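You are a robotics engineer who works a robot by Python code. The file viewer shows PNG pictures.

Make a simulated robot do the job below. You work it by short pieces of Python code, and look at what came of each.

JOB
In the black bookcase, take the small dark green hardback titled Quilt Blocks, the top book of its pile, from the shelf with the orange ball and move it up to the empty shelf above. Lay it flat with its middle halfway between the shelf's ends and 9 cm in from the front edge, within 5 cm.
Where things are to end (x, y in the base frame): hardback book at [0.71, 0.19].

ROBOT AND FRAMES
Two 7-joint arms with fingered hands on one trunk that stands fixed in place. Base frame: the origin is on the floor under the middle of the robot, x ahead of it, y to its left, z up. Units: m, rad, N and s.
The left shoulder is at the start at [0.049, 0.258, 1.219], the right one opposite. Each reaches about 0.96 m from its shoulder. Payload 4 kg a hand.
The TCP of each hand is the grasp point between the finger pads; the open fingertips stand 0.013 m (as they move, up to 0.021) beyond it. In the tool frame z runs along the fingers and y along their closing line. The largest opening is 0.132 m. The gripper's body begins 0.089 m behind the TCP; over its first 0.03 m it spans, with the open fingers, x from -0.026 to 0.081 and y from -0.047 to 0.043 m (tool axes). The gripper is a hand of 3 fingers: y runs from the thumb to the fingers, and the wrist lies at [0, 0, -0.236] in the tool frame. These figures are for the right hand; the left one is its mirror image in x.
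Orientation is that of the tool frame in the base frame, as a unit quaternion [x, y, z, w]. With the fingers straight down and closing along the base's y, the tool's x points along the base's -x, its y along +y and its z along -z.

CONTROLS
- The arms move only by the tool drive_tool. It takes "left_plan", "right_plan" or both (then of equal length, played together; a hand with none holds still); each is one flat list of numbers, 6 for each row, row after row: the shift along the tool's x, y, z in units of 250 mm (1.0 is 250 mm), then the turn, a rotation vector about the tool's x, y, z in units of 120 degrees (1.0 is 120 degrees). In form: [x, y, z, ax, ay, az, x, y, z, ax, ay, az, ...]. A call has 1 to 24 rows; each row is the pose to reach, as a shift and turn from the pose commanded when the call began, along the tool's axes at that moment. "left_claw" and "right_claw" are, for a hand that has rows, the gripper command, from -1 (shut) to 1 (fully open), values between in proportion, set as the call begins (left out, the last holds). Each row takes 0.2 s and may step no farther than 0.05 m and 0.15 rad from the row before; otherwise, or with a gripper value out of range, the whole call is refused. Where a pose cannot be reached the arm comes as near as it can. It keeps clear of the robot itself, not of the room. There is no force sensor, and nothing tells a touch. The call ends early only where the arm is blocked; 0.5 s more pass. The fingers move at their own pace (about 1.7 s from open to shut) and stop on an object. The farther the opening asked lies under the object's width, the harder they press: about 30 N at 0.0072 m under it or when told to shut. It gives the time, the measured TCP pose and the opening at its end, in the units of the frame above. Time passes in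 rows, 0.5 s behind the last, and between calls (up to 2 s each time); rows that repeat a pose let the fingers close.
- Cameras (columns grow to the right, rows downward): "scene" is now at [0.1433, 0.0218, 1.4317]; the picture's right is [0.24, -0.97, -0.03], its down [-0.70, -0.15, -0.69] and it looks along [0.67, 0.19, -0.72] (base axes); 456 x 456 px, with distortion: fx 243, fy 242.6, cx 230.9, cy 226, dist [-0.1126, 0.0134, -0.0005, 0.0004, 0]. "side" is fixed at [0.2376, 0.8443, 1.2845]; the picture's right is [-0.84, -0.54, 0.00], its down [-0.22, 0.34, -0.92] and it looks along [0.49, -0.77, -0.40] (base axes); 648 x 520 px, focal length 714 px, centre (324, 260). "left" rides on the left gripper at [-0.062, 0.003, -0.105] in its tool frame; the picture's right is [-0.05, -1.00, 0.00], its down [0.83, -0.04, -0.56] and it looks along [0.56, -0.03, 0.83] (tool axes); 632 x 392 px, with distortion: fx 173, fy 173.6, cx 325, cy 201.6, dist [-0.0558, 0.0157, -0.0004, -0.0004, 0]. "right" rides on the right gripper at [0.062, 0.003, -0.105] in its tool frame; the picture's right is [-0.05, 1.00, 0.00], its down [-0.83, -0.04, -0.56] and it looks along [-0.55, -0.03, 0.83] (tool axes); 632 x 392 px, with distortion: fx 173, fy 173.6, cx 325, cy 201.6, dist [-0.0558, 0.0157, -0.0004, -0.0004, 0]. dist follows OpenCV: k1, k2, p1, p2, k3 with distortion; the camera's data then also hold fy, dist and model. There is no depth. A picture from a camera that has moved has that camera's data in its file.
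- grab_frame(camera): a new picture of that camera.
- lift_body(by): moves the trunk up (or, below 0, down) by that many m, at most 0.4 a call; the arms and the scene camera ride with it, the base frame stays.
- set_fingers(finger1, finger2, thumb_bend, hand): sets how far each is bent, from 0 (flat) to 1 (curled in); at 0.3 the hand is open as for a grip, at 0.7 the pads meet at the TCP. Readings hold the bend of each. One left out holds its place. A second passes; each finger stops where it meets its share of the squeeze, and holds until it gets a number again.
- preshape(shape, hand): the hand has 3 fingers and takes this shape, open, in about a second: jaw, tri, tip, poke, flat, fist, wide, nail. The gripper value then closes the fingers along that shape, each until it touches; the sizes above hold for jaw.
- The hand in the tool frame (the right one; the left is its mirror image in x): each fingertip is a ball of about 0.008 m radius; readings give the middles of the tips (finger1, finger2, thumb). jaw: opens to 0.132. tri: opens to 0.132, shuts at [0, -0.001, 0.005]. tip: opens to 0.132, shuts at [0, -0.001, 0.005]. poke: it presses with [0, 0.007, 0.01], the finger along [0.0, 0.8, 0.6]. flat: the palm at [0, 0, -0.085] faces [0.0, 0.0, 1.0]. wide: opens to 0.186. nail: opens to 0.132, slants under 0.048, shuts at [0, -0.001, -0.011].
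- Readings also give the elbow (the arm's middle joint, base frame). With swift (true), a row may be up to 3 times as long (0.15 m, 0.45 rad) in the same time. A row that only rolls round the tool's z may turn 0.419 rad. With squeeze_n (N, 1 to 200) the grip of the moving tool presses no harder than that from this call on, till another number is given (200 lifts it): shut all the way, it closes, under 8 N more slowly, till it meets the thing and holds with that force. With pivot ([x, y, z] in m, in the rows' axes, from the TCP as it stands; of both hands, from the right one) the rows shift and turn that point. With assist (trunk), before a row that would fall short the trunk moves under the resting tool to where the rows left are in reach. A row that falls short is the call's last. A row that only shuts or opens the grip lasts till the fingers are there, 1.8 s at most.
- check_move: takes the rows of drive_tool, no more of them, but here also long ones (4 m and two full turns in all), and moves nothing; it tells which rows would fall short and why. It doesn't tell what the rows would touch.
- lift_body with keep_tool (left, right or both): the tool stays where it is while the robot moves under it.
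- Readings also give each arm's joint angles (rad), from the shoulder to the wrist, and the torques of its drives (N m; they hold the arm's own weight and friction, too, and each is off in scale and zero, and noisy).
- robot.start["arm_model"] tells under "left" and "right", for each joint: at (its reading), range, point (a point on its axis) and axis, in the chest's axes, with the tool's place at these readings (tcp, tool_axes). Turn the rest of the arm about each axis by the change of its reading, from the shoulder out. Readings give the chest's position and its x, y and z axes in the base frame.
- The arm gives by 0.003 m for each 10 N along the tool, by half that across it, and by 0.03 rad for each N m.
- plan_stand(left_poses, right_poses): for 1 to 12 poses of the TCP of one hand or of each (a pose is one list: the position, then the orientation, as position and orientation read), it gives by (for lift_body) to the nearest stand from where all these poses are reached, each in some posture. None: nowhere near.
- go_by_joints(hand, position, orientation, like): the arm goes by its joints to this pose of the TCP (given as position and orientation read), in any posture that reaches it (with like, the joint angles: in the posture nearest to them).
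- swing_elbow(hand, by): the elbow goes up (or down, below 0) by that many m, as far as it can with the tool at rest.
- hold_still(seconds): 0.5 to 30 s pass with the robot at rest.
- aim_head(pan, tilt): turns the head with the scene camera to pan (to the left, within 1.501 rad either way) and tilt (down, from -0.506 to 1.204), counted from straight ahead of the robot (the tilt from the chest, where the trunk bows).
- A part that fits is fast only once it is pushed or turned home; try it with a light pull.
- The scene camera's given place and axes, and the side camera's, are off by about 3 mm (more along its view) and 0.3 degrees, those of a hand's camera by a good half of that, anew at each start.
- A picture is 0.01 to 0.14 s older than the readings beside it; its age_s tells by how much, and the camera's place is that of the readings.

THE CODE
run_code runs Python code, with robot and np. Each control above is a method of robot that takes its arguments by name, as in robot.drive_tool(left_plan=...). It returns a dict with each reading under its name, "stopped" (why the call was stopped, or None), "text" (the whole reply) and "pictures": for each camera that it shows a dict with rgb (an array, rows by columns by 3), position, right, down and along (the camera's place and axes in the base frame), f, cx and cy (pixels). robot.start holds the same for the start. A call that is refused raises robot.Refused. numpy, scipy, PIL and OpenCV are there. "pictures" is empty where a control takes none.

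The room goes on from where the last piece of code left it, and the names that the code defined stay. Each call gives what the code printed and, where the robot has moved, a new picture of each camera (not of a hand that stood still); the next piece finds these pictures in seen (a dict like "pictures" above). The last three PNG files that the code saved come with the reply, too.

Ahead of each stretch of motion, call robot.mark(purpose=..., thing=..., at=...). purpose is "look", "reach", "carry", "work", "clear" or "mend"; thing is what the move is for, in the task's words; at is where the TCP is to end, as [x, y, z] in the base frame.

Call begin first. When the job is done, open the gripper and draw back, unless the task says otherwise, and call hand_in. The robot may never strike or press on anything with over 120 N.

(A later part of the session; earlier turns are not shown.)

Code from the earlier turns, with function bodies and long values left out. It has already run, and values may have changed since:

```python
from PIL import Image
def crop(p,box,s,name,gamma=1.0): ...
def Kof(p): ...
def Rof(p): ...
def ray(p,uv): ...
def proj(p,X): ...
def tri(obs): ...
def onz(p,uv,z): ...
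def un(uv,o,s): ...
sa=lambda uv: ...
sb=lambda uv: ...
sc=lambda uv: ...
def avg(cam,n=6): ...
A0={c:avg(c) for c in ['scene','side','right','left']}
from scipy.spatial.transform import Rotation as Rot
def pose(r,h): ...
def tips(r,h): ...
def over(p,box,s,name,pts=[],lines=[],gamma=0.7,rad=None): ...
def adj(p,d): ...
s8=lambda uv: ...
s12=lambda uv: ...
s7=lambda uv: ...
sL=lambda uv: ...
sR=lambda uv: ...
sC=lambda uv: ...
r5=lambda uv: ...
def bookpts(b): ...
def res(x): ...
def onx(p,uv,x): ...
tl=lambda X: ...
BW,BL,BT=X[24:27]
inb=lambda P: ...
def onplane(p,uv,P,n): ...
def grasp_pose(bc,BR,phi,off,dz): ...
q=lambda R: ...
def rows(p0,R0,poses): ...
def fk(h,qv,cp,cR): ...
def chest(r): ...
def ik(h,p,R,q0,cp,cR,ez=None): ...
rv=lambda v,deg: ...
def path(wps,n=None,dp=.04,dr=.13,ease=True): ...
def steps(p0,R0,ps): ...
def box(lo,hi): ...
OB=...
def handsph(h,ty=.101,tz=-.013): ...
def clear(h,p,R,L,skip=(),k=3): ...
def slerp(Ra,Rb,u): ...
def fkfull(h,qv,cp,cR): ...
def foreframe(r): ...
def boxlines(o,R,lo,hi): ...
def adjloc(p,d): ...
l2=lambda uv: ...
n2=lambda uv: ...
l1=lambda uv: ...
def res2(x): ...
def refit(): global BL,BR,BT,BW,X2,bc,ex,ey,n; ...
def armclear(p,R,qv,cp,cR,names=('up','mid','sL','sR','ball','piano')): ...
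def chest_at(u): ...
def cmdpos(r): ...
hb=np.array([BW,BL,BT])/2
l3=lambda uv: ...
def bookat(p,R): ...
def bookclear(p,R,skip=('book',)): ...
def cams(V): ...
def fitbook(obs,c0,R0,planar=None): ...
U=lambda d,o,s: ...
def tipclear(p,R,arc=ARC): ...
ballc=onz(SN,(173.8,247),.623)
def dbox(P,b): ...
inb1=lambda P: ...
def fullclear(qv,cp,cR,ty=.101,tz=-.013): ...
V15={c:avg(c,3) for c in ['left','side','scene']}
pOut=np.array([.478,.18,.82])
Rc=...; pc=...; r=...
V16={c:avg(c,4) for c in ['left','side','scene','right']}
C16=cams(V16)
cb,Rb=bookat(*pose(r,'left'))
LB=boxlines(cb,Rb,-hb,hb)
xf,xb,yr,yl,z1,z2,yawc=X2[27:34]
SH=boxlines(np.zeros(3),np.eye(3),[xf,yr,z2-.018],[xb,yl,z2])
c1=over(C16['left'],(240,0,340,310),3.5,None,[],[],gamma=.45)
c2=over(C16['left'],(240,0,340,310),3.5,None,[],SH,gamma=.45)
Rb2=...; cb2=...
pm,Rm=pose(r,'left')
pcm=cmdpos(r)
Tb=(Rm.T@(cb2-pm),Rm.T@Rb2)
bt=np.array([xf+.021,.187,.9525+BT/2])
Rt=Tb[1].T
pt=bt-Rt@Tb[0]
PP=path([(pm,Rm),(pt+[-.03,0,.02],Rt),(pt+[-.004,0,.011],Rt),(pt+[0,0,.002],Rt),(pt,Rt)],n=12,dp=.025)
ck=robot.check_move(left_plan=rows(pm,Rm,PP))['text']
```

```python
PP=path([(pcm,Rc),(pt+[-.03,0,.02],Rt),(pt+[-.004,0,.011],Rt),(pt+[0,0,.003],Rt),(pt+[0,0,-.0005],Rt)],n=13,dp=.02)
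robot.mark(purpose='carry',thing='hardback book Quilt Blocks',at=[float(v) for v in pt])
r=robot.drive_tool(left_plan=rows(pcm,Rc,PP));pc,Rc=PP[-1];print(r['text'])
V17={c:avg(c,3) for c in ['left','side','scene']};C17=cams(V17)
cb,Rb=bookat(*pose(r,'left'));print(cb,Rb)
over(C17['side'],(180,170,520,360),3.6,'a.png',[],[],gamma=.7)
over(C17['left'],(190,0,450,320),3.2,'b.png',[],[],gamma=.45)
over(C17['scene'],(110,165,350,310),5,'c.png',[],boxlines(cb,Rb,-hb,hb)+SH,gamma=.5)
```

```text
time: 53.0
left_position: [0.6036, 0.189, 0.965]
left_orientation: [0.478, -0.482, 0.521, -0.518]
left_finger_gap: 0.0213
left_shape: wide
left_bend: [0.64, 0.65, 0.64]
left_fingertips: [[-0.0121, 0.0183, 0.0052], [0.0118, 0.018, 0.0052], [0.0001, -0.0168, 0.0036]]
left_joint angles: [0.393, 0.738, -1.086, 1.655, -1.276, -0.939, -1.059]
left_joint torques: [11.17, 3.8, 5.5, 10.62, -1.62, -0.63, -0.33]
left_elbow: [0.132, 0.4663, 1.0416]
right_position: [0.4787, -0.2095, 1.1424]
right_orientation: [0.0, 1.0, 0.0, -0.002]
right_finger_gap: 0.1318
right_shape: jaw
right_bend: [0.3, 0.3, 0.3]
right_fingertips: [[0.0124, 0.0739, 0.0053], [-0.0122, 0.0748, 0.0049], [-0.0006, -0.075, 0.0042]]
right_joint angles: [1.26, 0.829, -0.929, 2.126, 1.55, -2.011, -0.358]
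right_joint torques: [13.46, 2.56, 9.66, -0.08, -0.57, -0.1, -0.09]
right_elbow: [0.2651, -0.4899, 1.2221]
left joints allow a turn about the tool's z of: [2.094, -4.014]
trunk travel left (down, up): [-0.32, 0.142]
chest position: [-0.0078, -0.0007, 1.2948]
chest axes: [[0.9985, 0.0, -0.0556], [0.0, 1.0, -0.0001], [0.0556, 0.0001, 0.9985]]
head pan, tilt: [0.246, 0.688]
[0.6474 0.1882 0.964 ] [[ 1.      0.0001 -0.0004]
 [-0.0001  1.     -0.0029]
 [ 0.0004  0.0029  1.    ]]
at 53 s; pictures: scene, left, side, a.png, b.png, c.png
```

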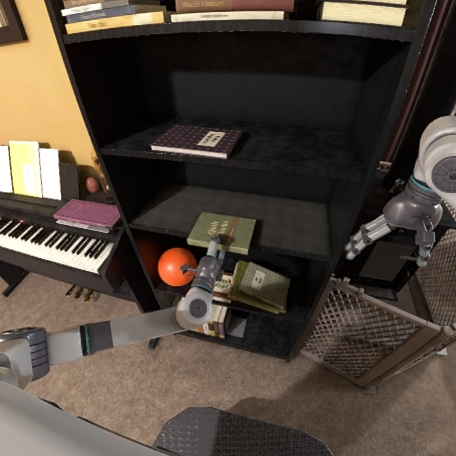

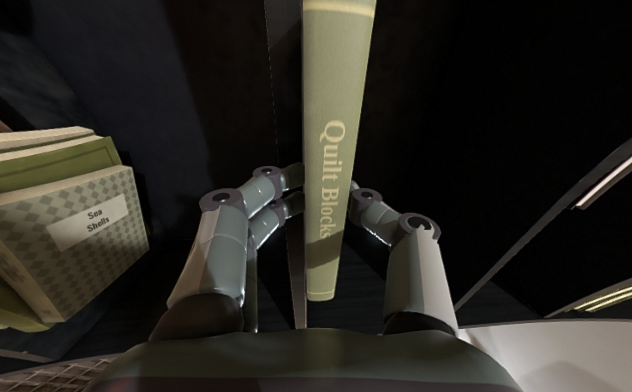

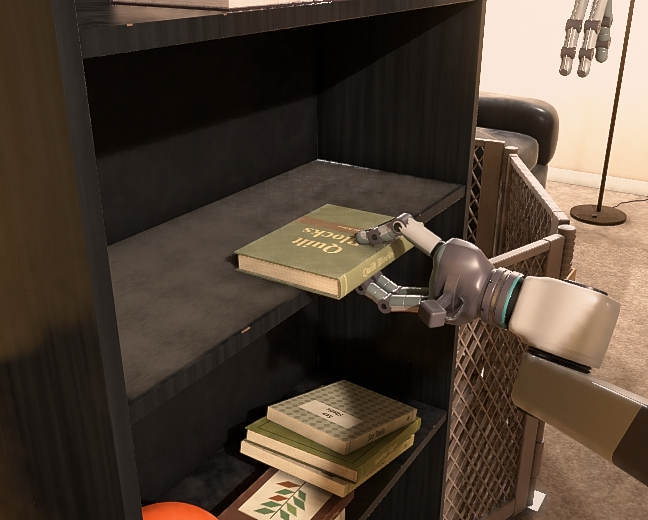

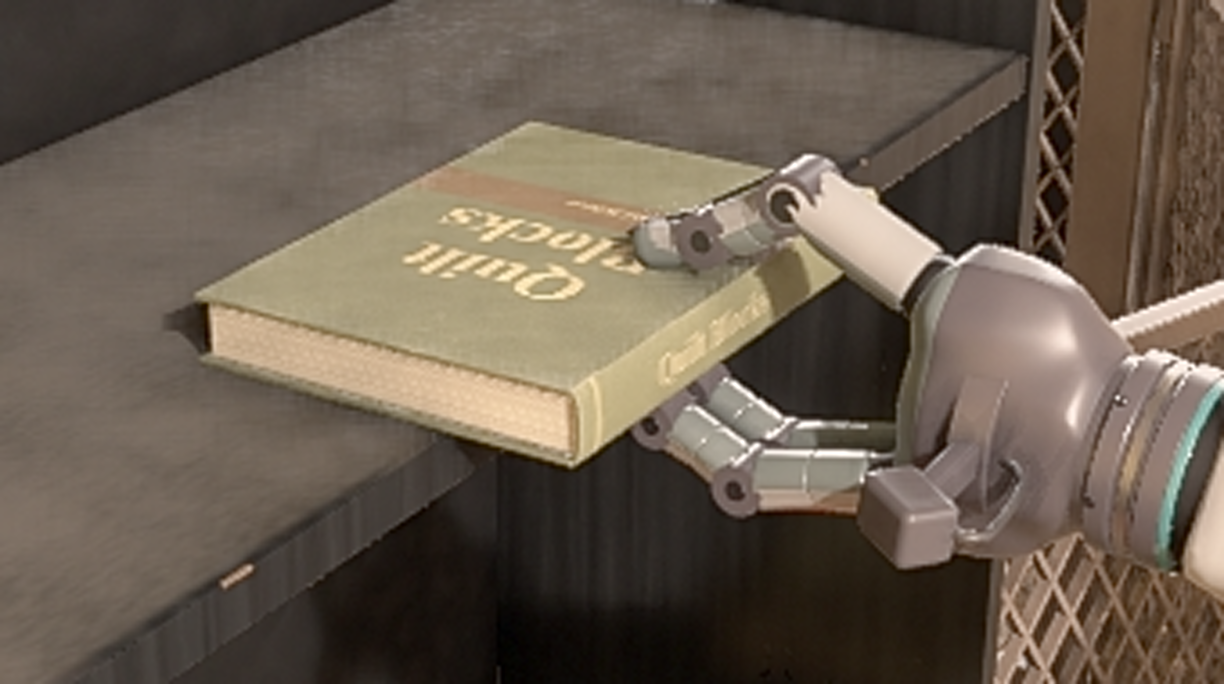

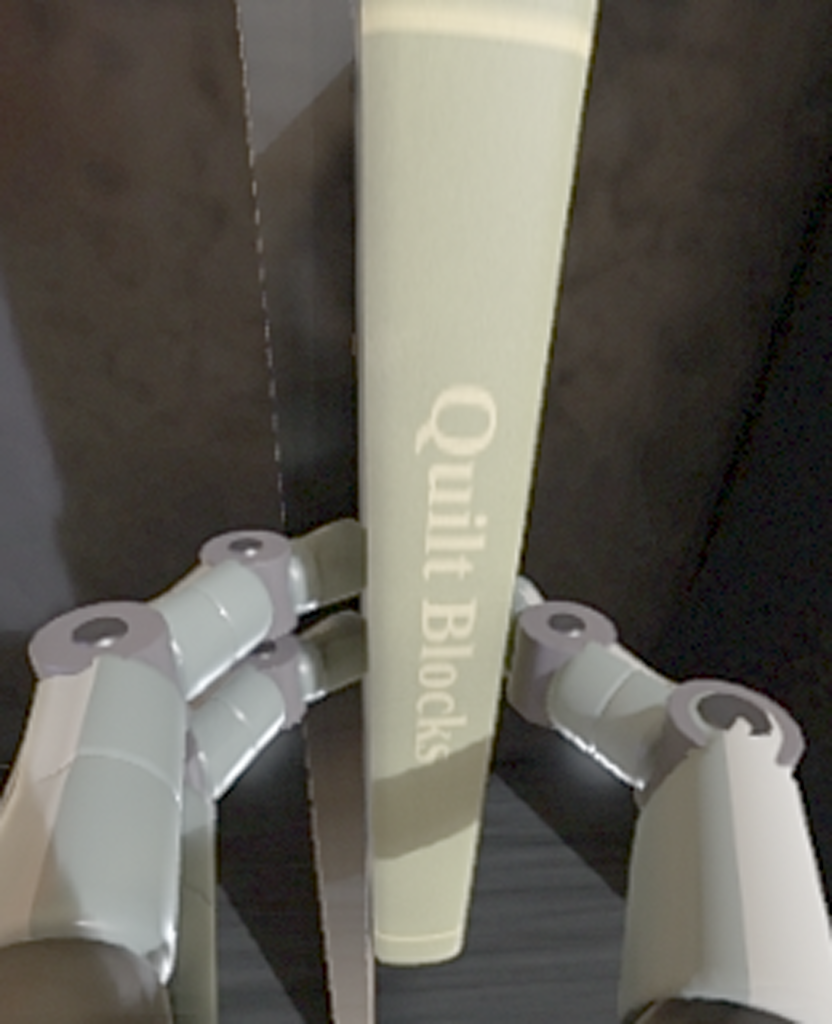

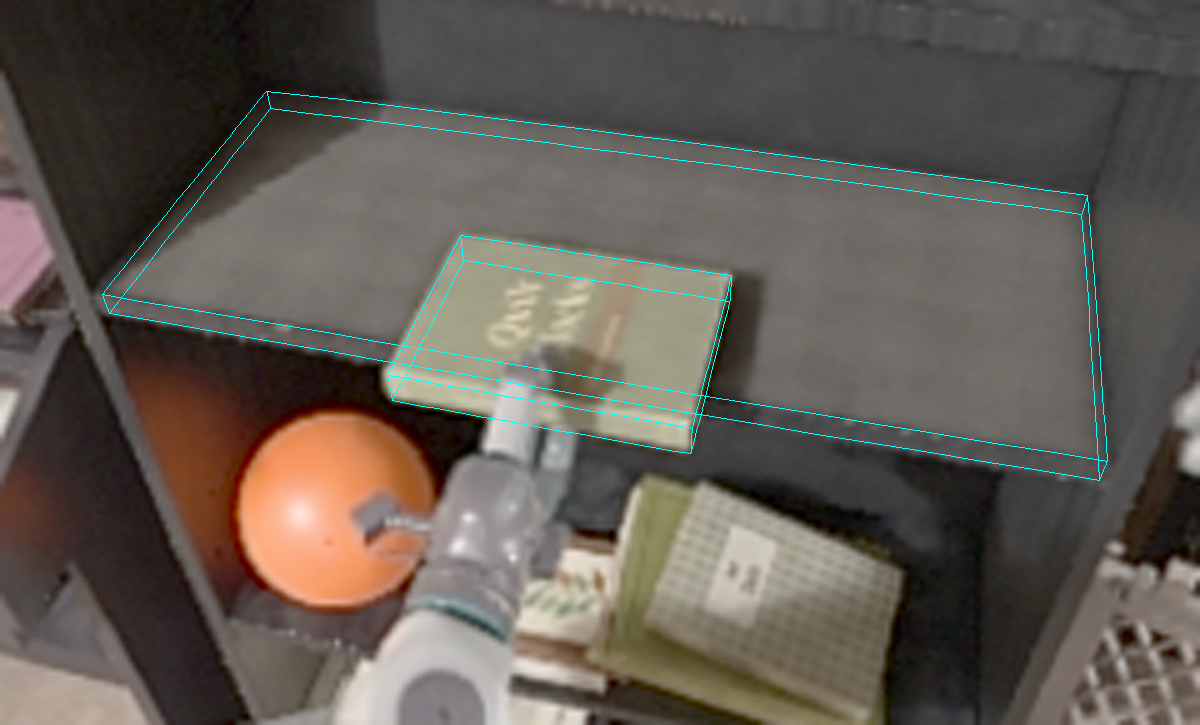

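```python
bs=np.array([cb[0],cb[1],.9525+BT/2]);OB['book']=(bs,np.eye(3),hb+[.002,0,0])
Rflat=np.array([[0,0,1],[-1,0,0],[0,-1,0]],float);Rpush=rv([0,1,0],10)@Rflat
tipl=np.array([0,.0742,.005])
pre=np.array([bs[0]-BW/2-.002-.008-.014,bs[1],.966])-Rpush@tipl;print(pre)
PP=[(pc,Rc)]*2+path([(pc,Rc),(pc+[-.04,0,.002],Rc),(pc+[-.053,0,.03],slerp(Rc,Rpush,.45)),(pre,Rpush)],n=11,dp=.02)
print(steps(pc,Rc,PP))
for nm,rate in [('slow',.025),('fast',.05)]:
    o=[]
    for i,(p,R) in enumerate(PP):
        y=min(.074,.018+rate*.2*(i+1));P=p+np.array([[.012,y,.006],[-.012,y,.006],[0,-y,.005]])@R.T
        o.append(round(float(min(dbox(P,OB[k]).min() for k in ['book','mid'])-.008),3))
    print(nm,o)
ck=robot.check_move(left_plan=rows(pc,Rc,PP))['text'];print(ck)
if 'every row' in ck:
    robot.mark(purpose='reach',thing='hardback book Quilt Blocks',at=[float(v) for v in pre])
    r=robot.drive_tool(left_plan=rows(pc,Rc,PP),left_claw=.42);pc,Rc=PP[-1];print(r['text'],tips(r,'left'))
    V18={c:avg(c,3) for c in ['left','side','scene']};C18=cams(V18)
    over(C18['side'],(180,120,520,360),3.6,'a.png',[],boxlines(bs,np.eye(3),-hb,hb),gamma=.7)
```

```text
[0.5623 0.1882 1.0399]
(np.float64(0.014342316210574493), 0.056783663848974125)
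slow [0.002, 0.004, 0.012, 0.017, 0.021, 0.025, 0.025, 0.022, 0.02, 0.019, 0.018, 0.015, 0.012]
fast [0.004, 0.005, 0.017, 0.032, 0.046, 0.051, 0.045, 0.035, 0.028, 0.022, 0.018, 0.015, 0.012]
every row is in reach
left fingertips at the last pose, as now bent (base frame): [[0.564, 0.2, 1.021], [0.564, 0.176, 1.021], [0.569, 0.188, 1.056]]
time: 57.8
left_position: [0.5619, 0.1893, 1.0391]
left_orientation: [0.542, -0.541, 0.454, -0.456]
left_finger_gap: 0.1318
left_shape: wide
left_bend: [0.3, 0.3, 0.28]
left_fingertips: [[-0.0116, 0.0739, 0.0048], [0.0126, 0.0742, 0.005], [0.0005, -0.0764, 0.0033]]
left_joint angles: [0.372, 0.871, -1.03, 2.121, -0.717, -1.059, -1.581]
left_joint torques: [8.26, 4.81, 4.07, 9.13, -1.33, 0.15, -0.3]
left_elbow: [0.1187, 0.5016, 1.0689]
right_position: [0.4786, -0.2095, 1.1425]
right_orientation: [0.0, 1.0, 0.0, -0.002]
right_finger_gap: 0.1318
right_shape: jaw
right_bend: [0.3, 0.3, 0.3]
right_fingertips: [[0.0124, 0.0739, 0.0053], [-0.0122, 0.0748, 0.0049], [-0.0006, -0.075, 0.0042]]
right_joint angles: [1.264, 0.827, -0.927, 2.122, 1.553, -2.012, -0.358]
right_joint torques: [13.22, 2.95, 9.6, -0.18, -0.55, -0.08, -0.07]
right_elbow: [0.2648, -0.4957, 1.2222]
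left joints allow a turn about the tool's z of: [1.745, -3.316]
trunk travel left (down, up): [-0.32, 0.142]
chest position: [-0.0082, -0.0012, 1.2936]
chest axes: [[0.9984, 0.0, -0.0562], [0.0, 1.0, 0.0], [0.0562, 0.0, 0.9984]]
head pan, tilt: [0.246, 0.688] [[0.5539 0.201  0.9655]
 [0.5541 0.1768 0.9651]
 [0.5783 0.1888 1.1138]]
at 58 s; pictures: scene, left, side, a.png
```

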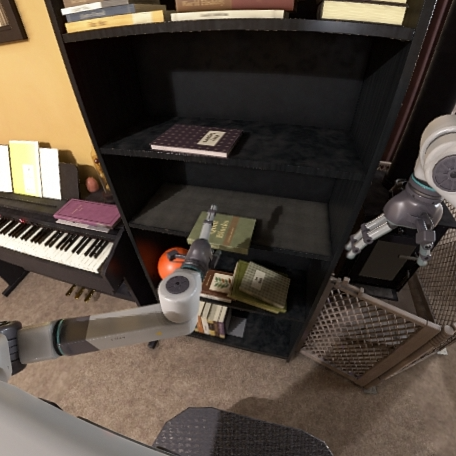

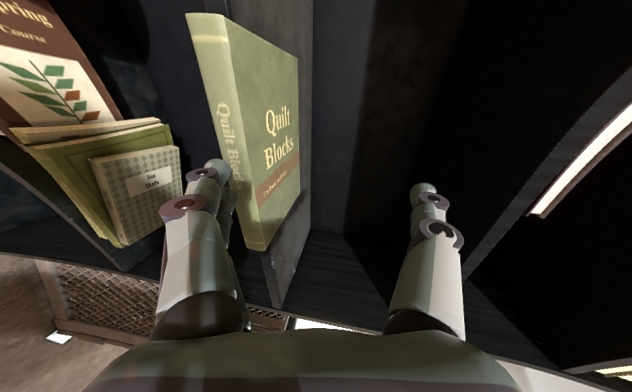

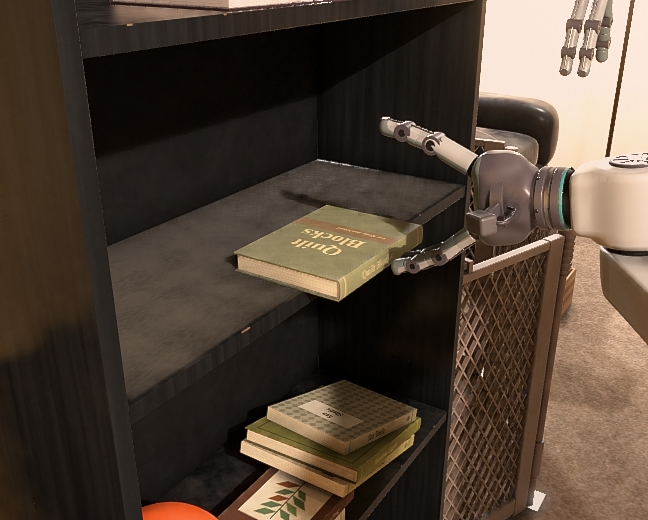

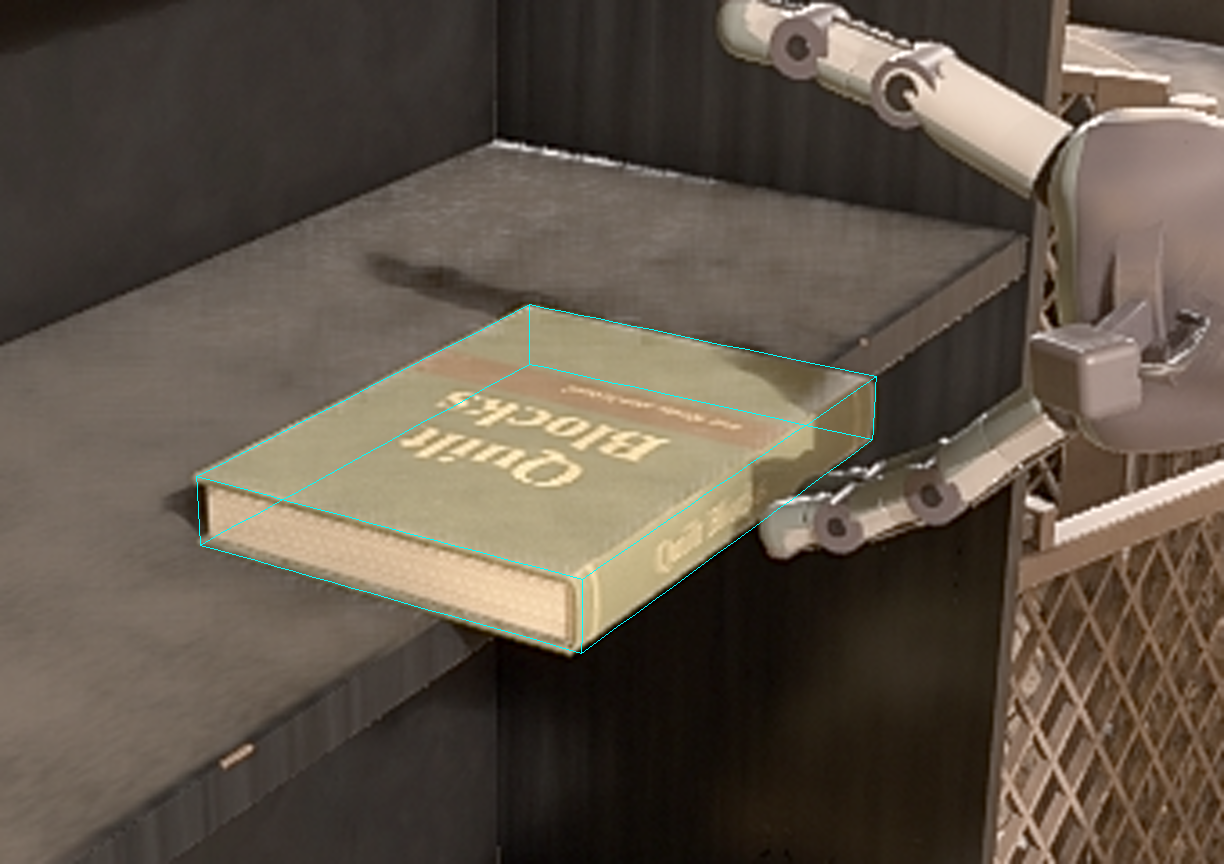

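```python
pP=pc+[.083,-.001,0]
PP=path([(pc,Rc),(pP,Rc)],n=9)
print(clear('left',pP,Rc,handsph('left',.0742,.005),skip=('book',)))
ck=robot.check_move(left_plan=rows(pc,Rc,PP))['text'];print(ck)
if 'every row' in ck:
    robot.mark(purpose='work',thing='hardback book Quilt Blocks',at=[float(v) for v in pP])
    r=robot.drive_tool(left_plan=rows(pc,Rc,PP));pc,Rc=PP[-1];print(r['stopped'],r['left_position'],tips(r,'left'))
    V19={c:avg(c,3) for c in ['left','side','scene']};C19=cams(V19)
    bf=np.array([xf+.09,(yl+yr)/2,.9525+BT/2]);print(bf)
    over(C19['side'],(130,120,470,360),3.6,'a.png',[],boxlines(bf,np.eye(3),-hb,hb),gamma=.7)
    over(C19['scene'],(110,165,350,310),5,'c.png',[],boxlines(bf,np.eye(3),-hb,hb)+SH,gamma=.5)
```

```text
[(0.003, 'mid', 'fing'), (0.088, 'up', 'fing'), (0.108, 'upbook', 'fing')]
every row is in reach
left fingertips at the last pose, as now bent (base frame): [[0.638, 0.199, 0.966], [0.638, 0.175, 0.966], [0.663, 0.187, 1.114]]
None [0.6462, 0.1886, 1.04] [[0.6379 0.2002 0.9664]
 [0.6382 0.176  0.9661]
 [0.6628 0.1881 1.1146]]
[0.7157 0.1854 0.964 ]
at 60 s; pictures: scene, left, side, a.png, c.png
```

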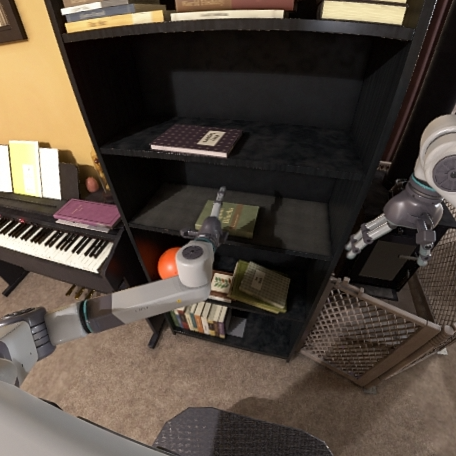

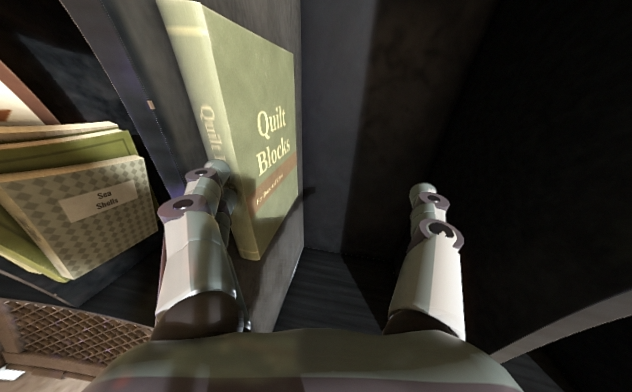

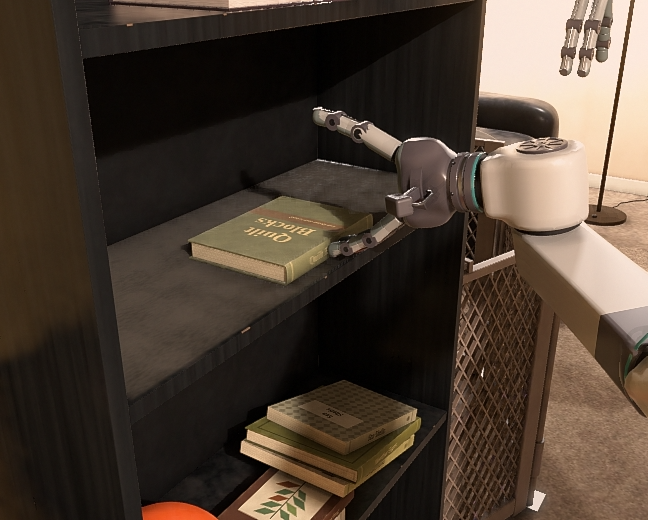

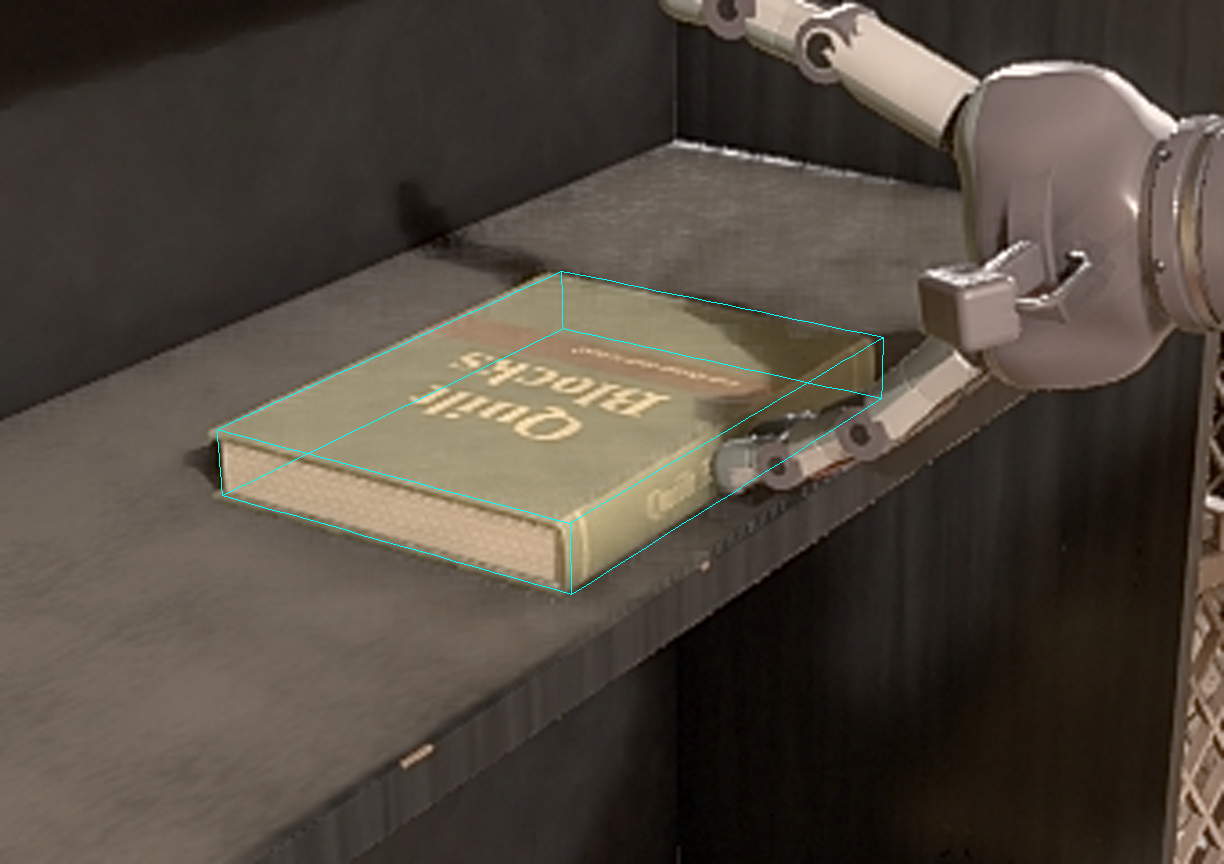

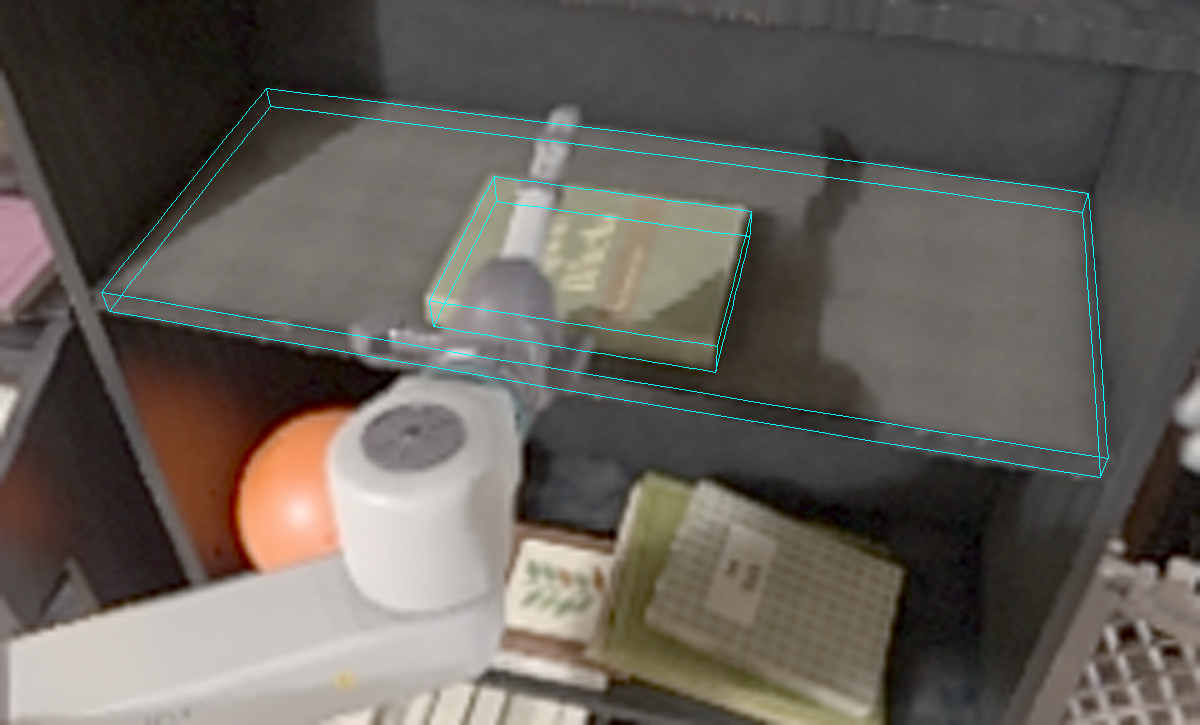

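```python
pB=pc+[-.135,0,.01]
PP=path([(pc,Rc),(pB,Rc)],n=6)
ck=robot.check_move(left_plan=rows(pc,Rc,PP))['text'];print(ck)
if 'every row' in ck:
    robot.mark(purpose='clear',thing='hardback book Quilt Blocks',at=[float(v) for v in pB])
    r=robot.drive_tool(left_plan=rows(pc,Rc,PP));pc,Rc=PP[-1];print(r['stopped'],r['left_position'],r['left_finger_gap'])
V20={c:avg(c,3) for c in ['side','scene']};C20=cams(V20)
over(C20['side'],(130,120,470,360),3.6,'a.png',[],boxlines(bf,np.eye(3),-hb,hb),gamma=.7)
Image.fromarray(np.hstack([over(A0['side'],(120,330,470,520),2,None),over(V20['side'],(120,330,470,520),2,None)])).save('b.png')
over(C20['scene'],(110,110,350,350),4,'c.png',[ballc],[],gamma=.55,rad=.087)
```

```text
every row is in reach
left fingertips at the last pose, as now bent (base frame): [[0.503, 0.199, 0.976], [0.503, 0.175, 0.976], [0.528, 0.187, 1.124]]
None [0.5096, 0.1882, 1.0488] 0.1318
at 62 s; pictures: scene, left, side, a.png, b.png, c.png
```

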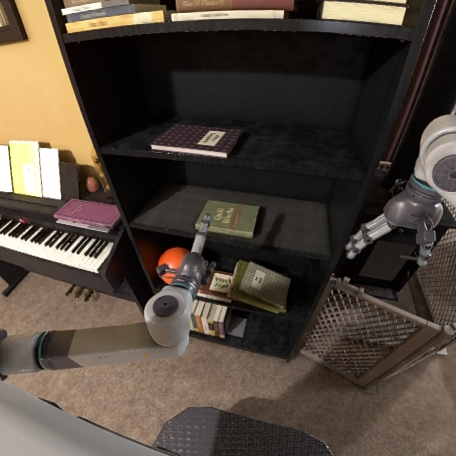

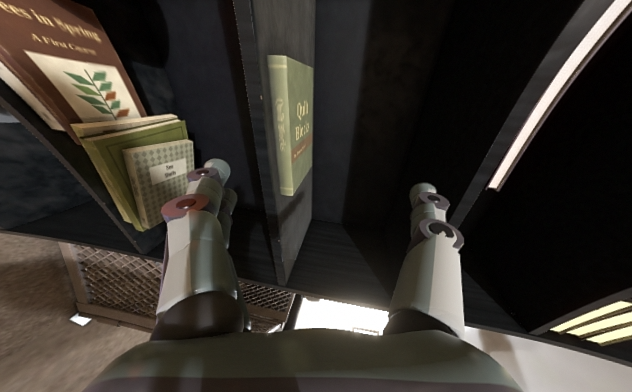

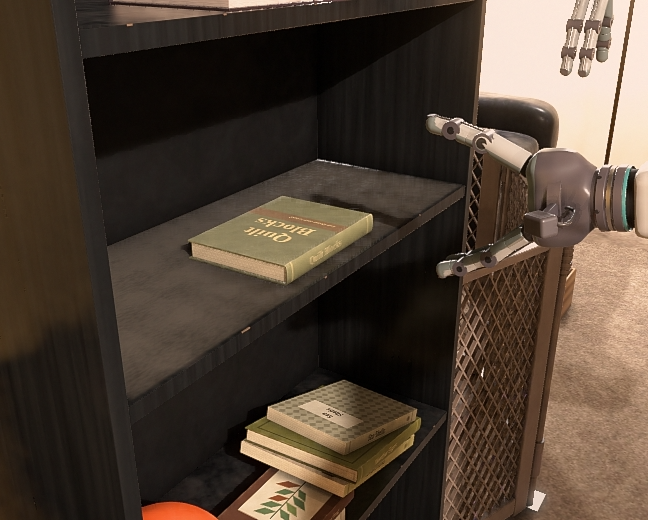

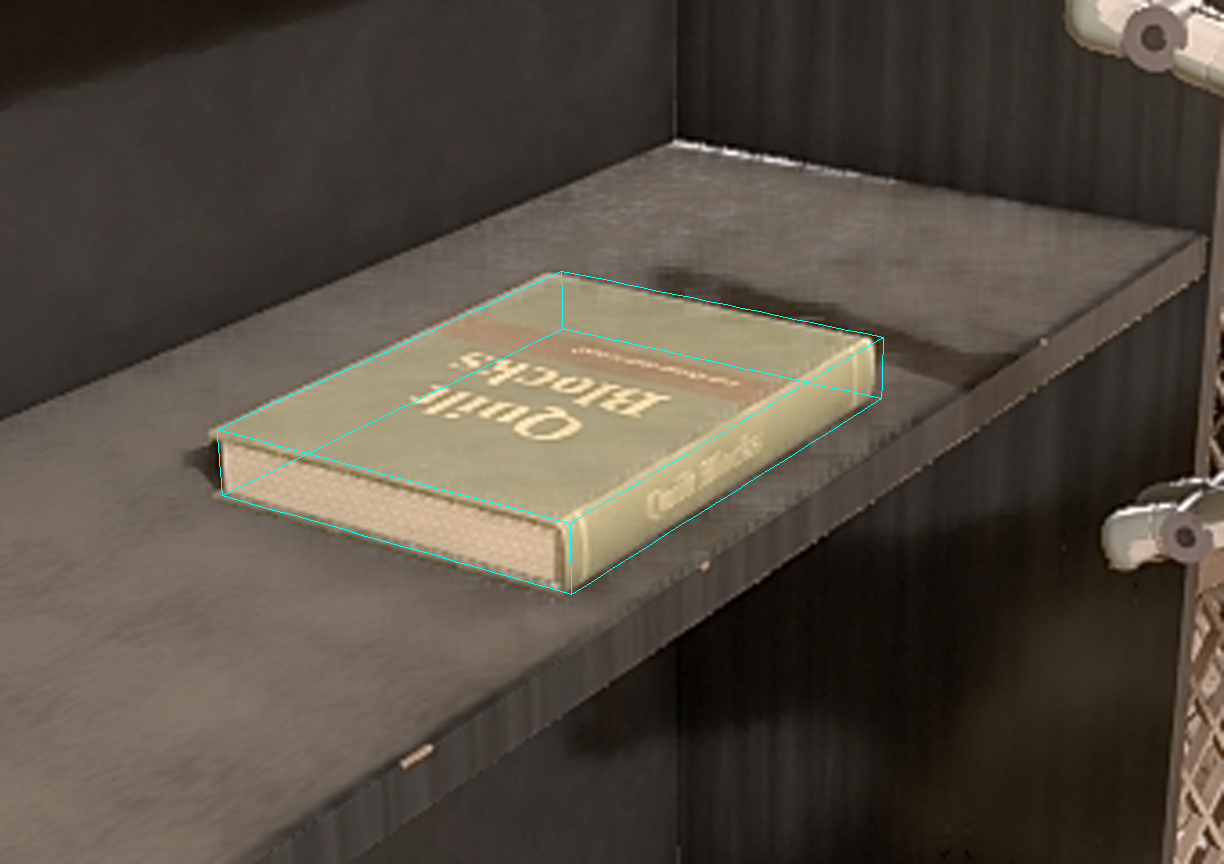

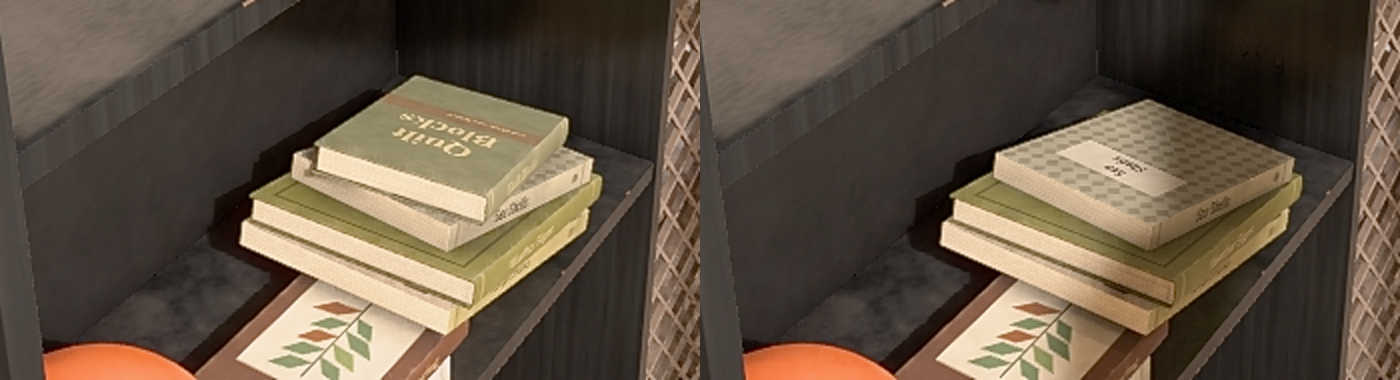

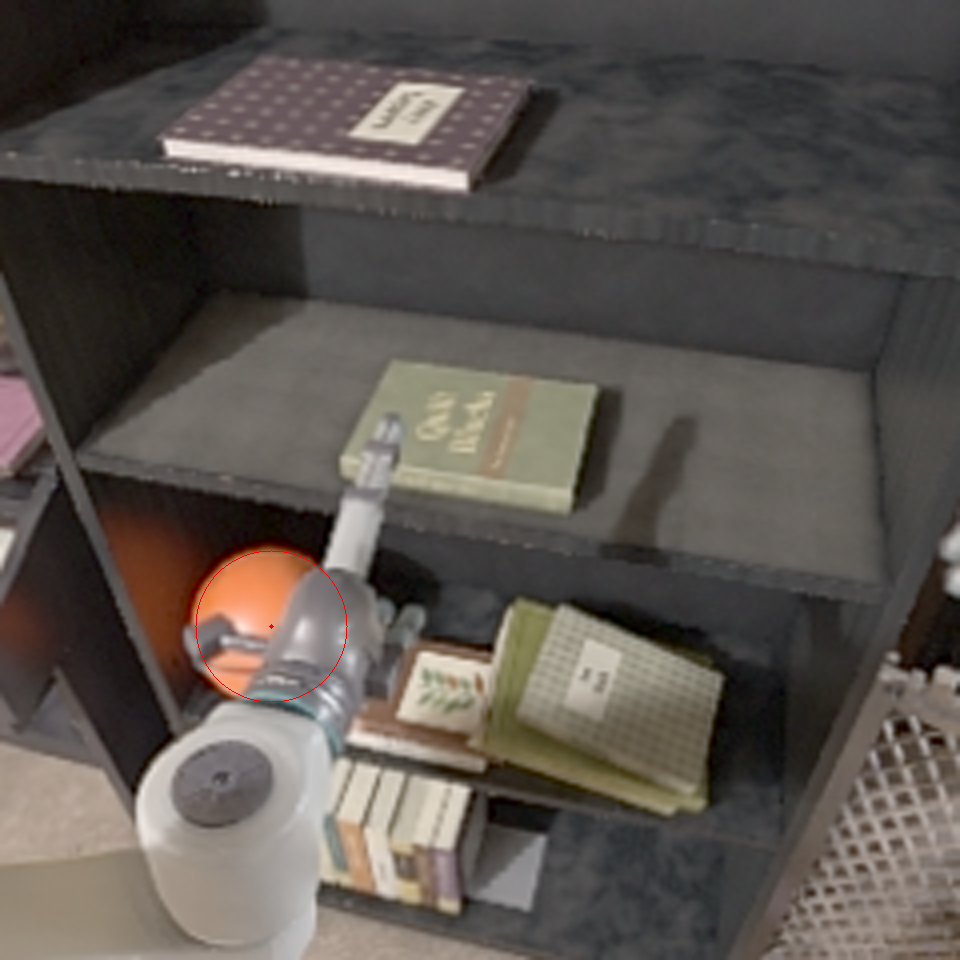

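Request:
hand_in()

```text
Handed in.
```

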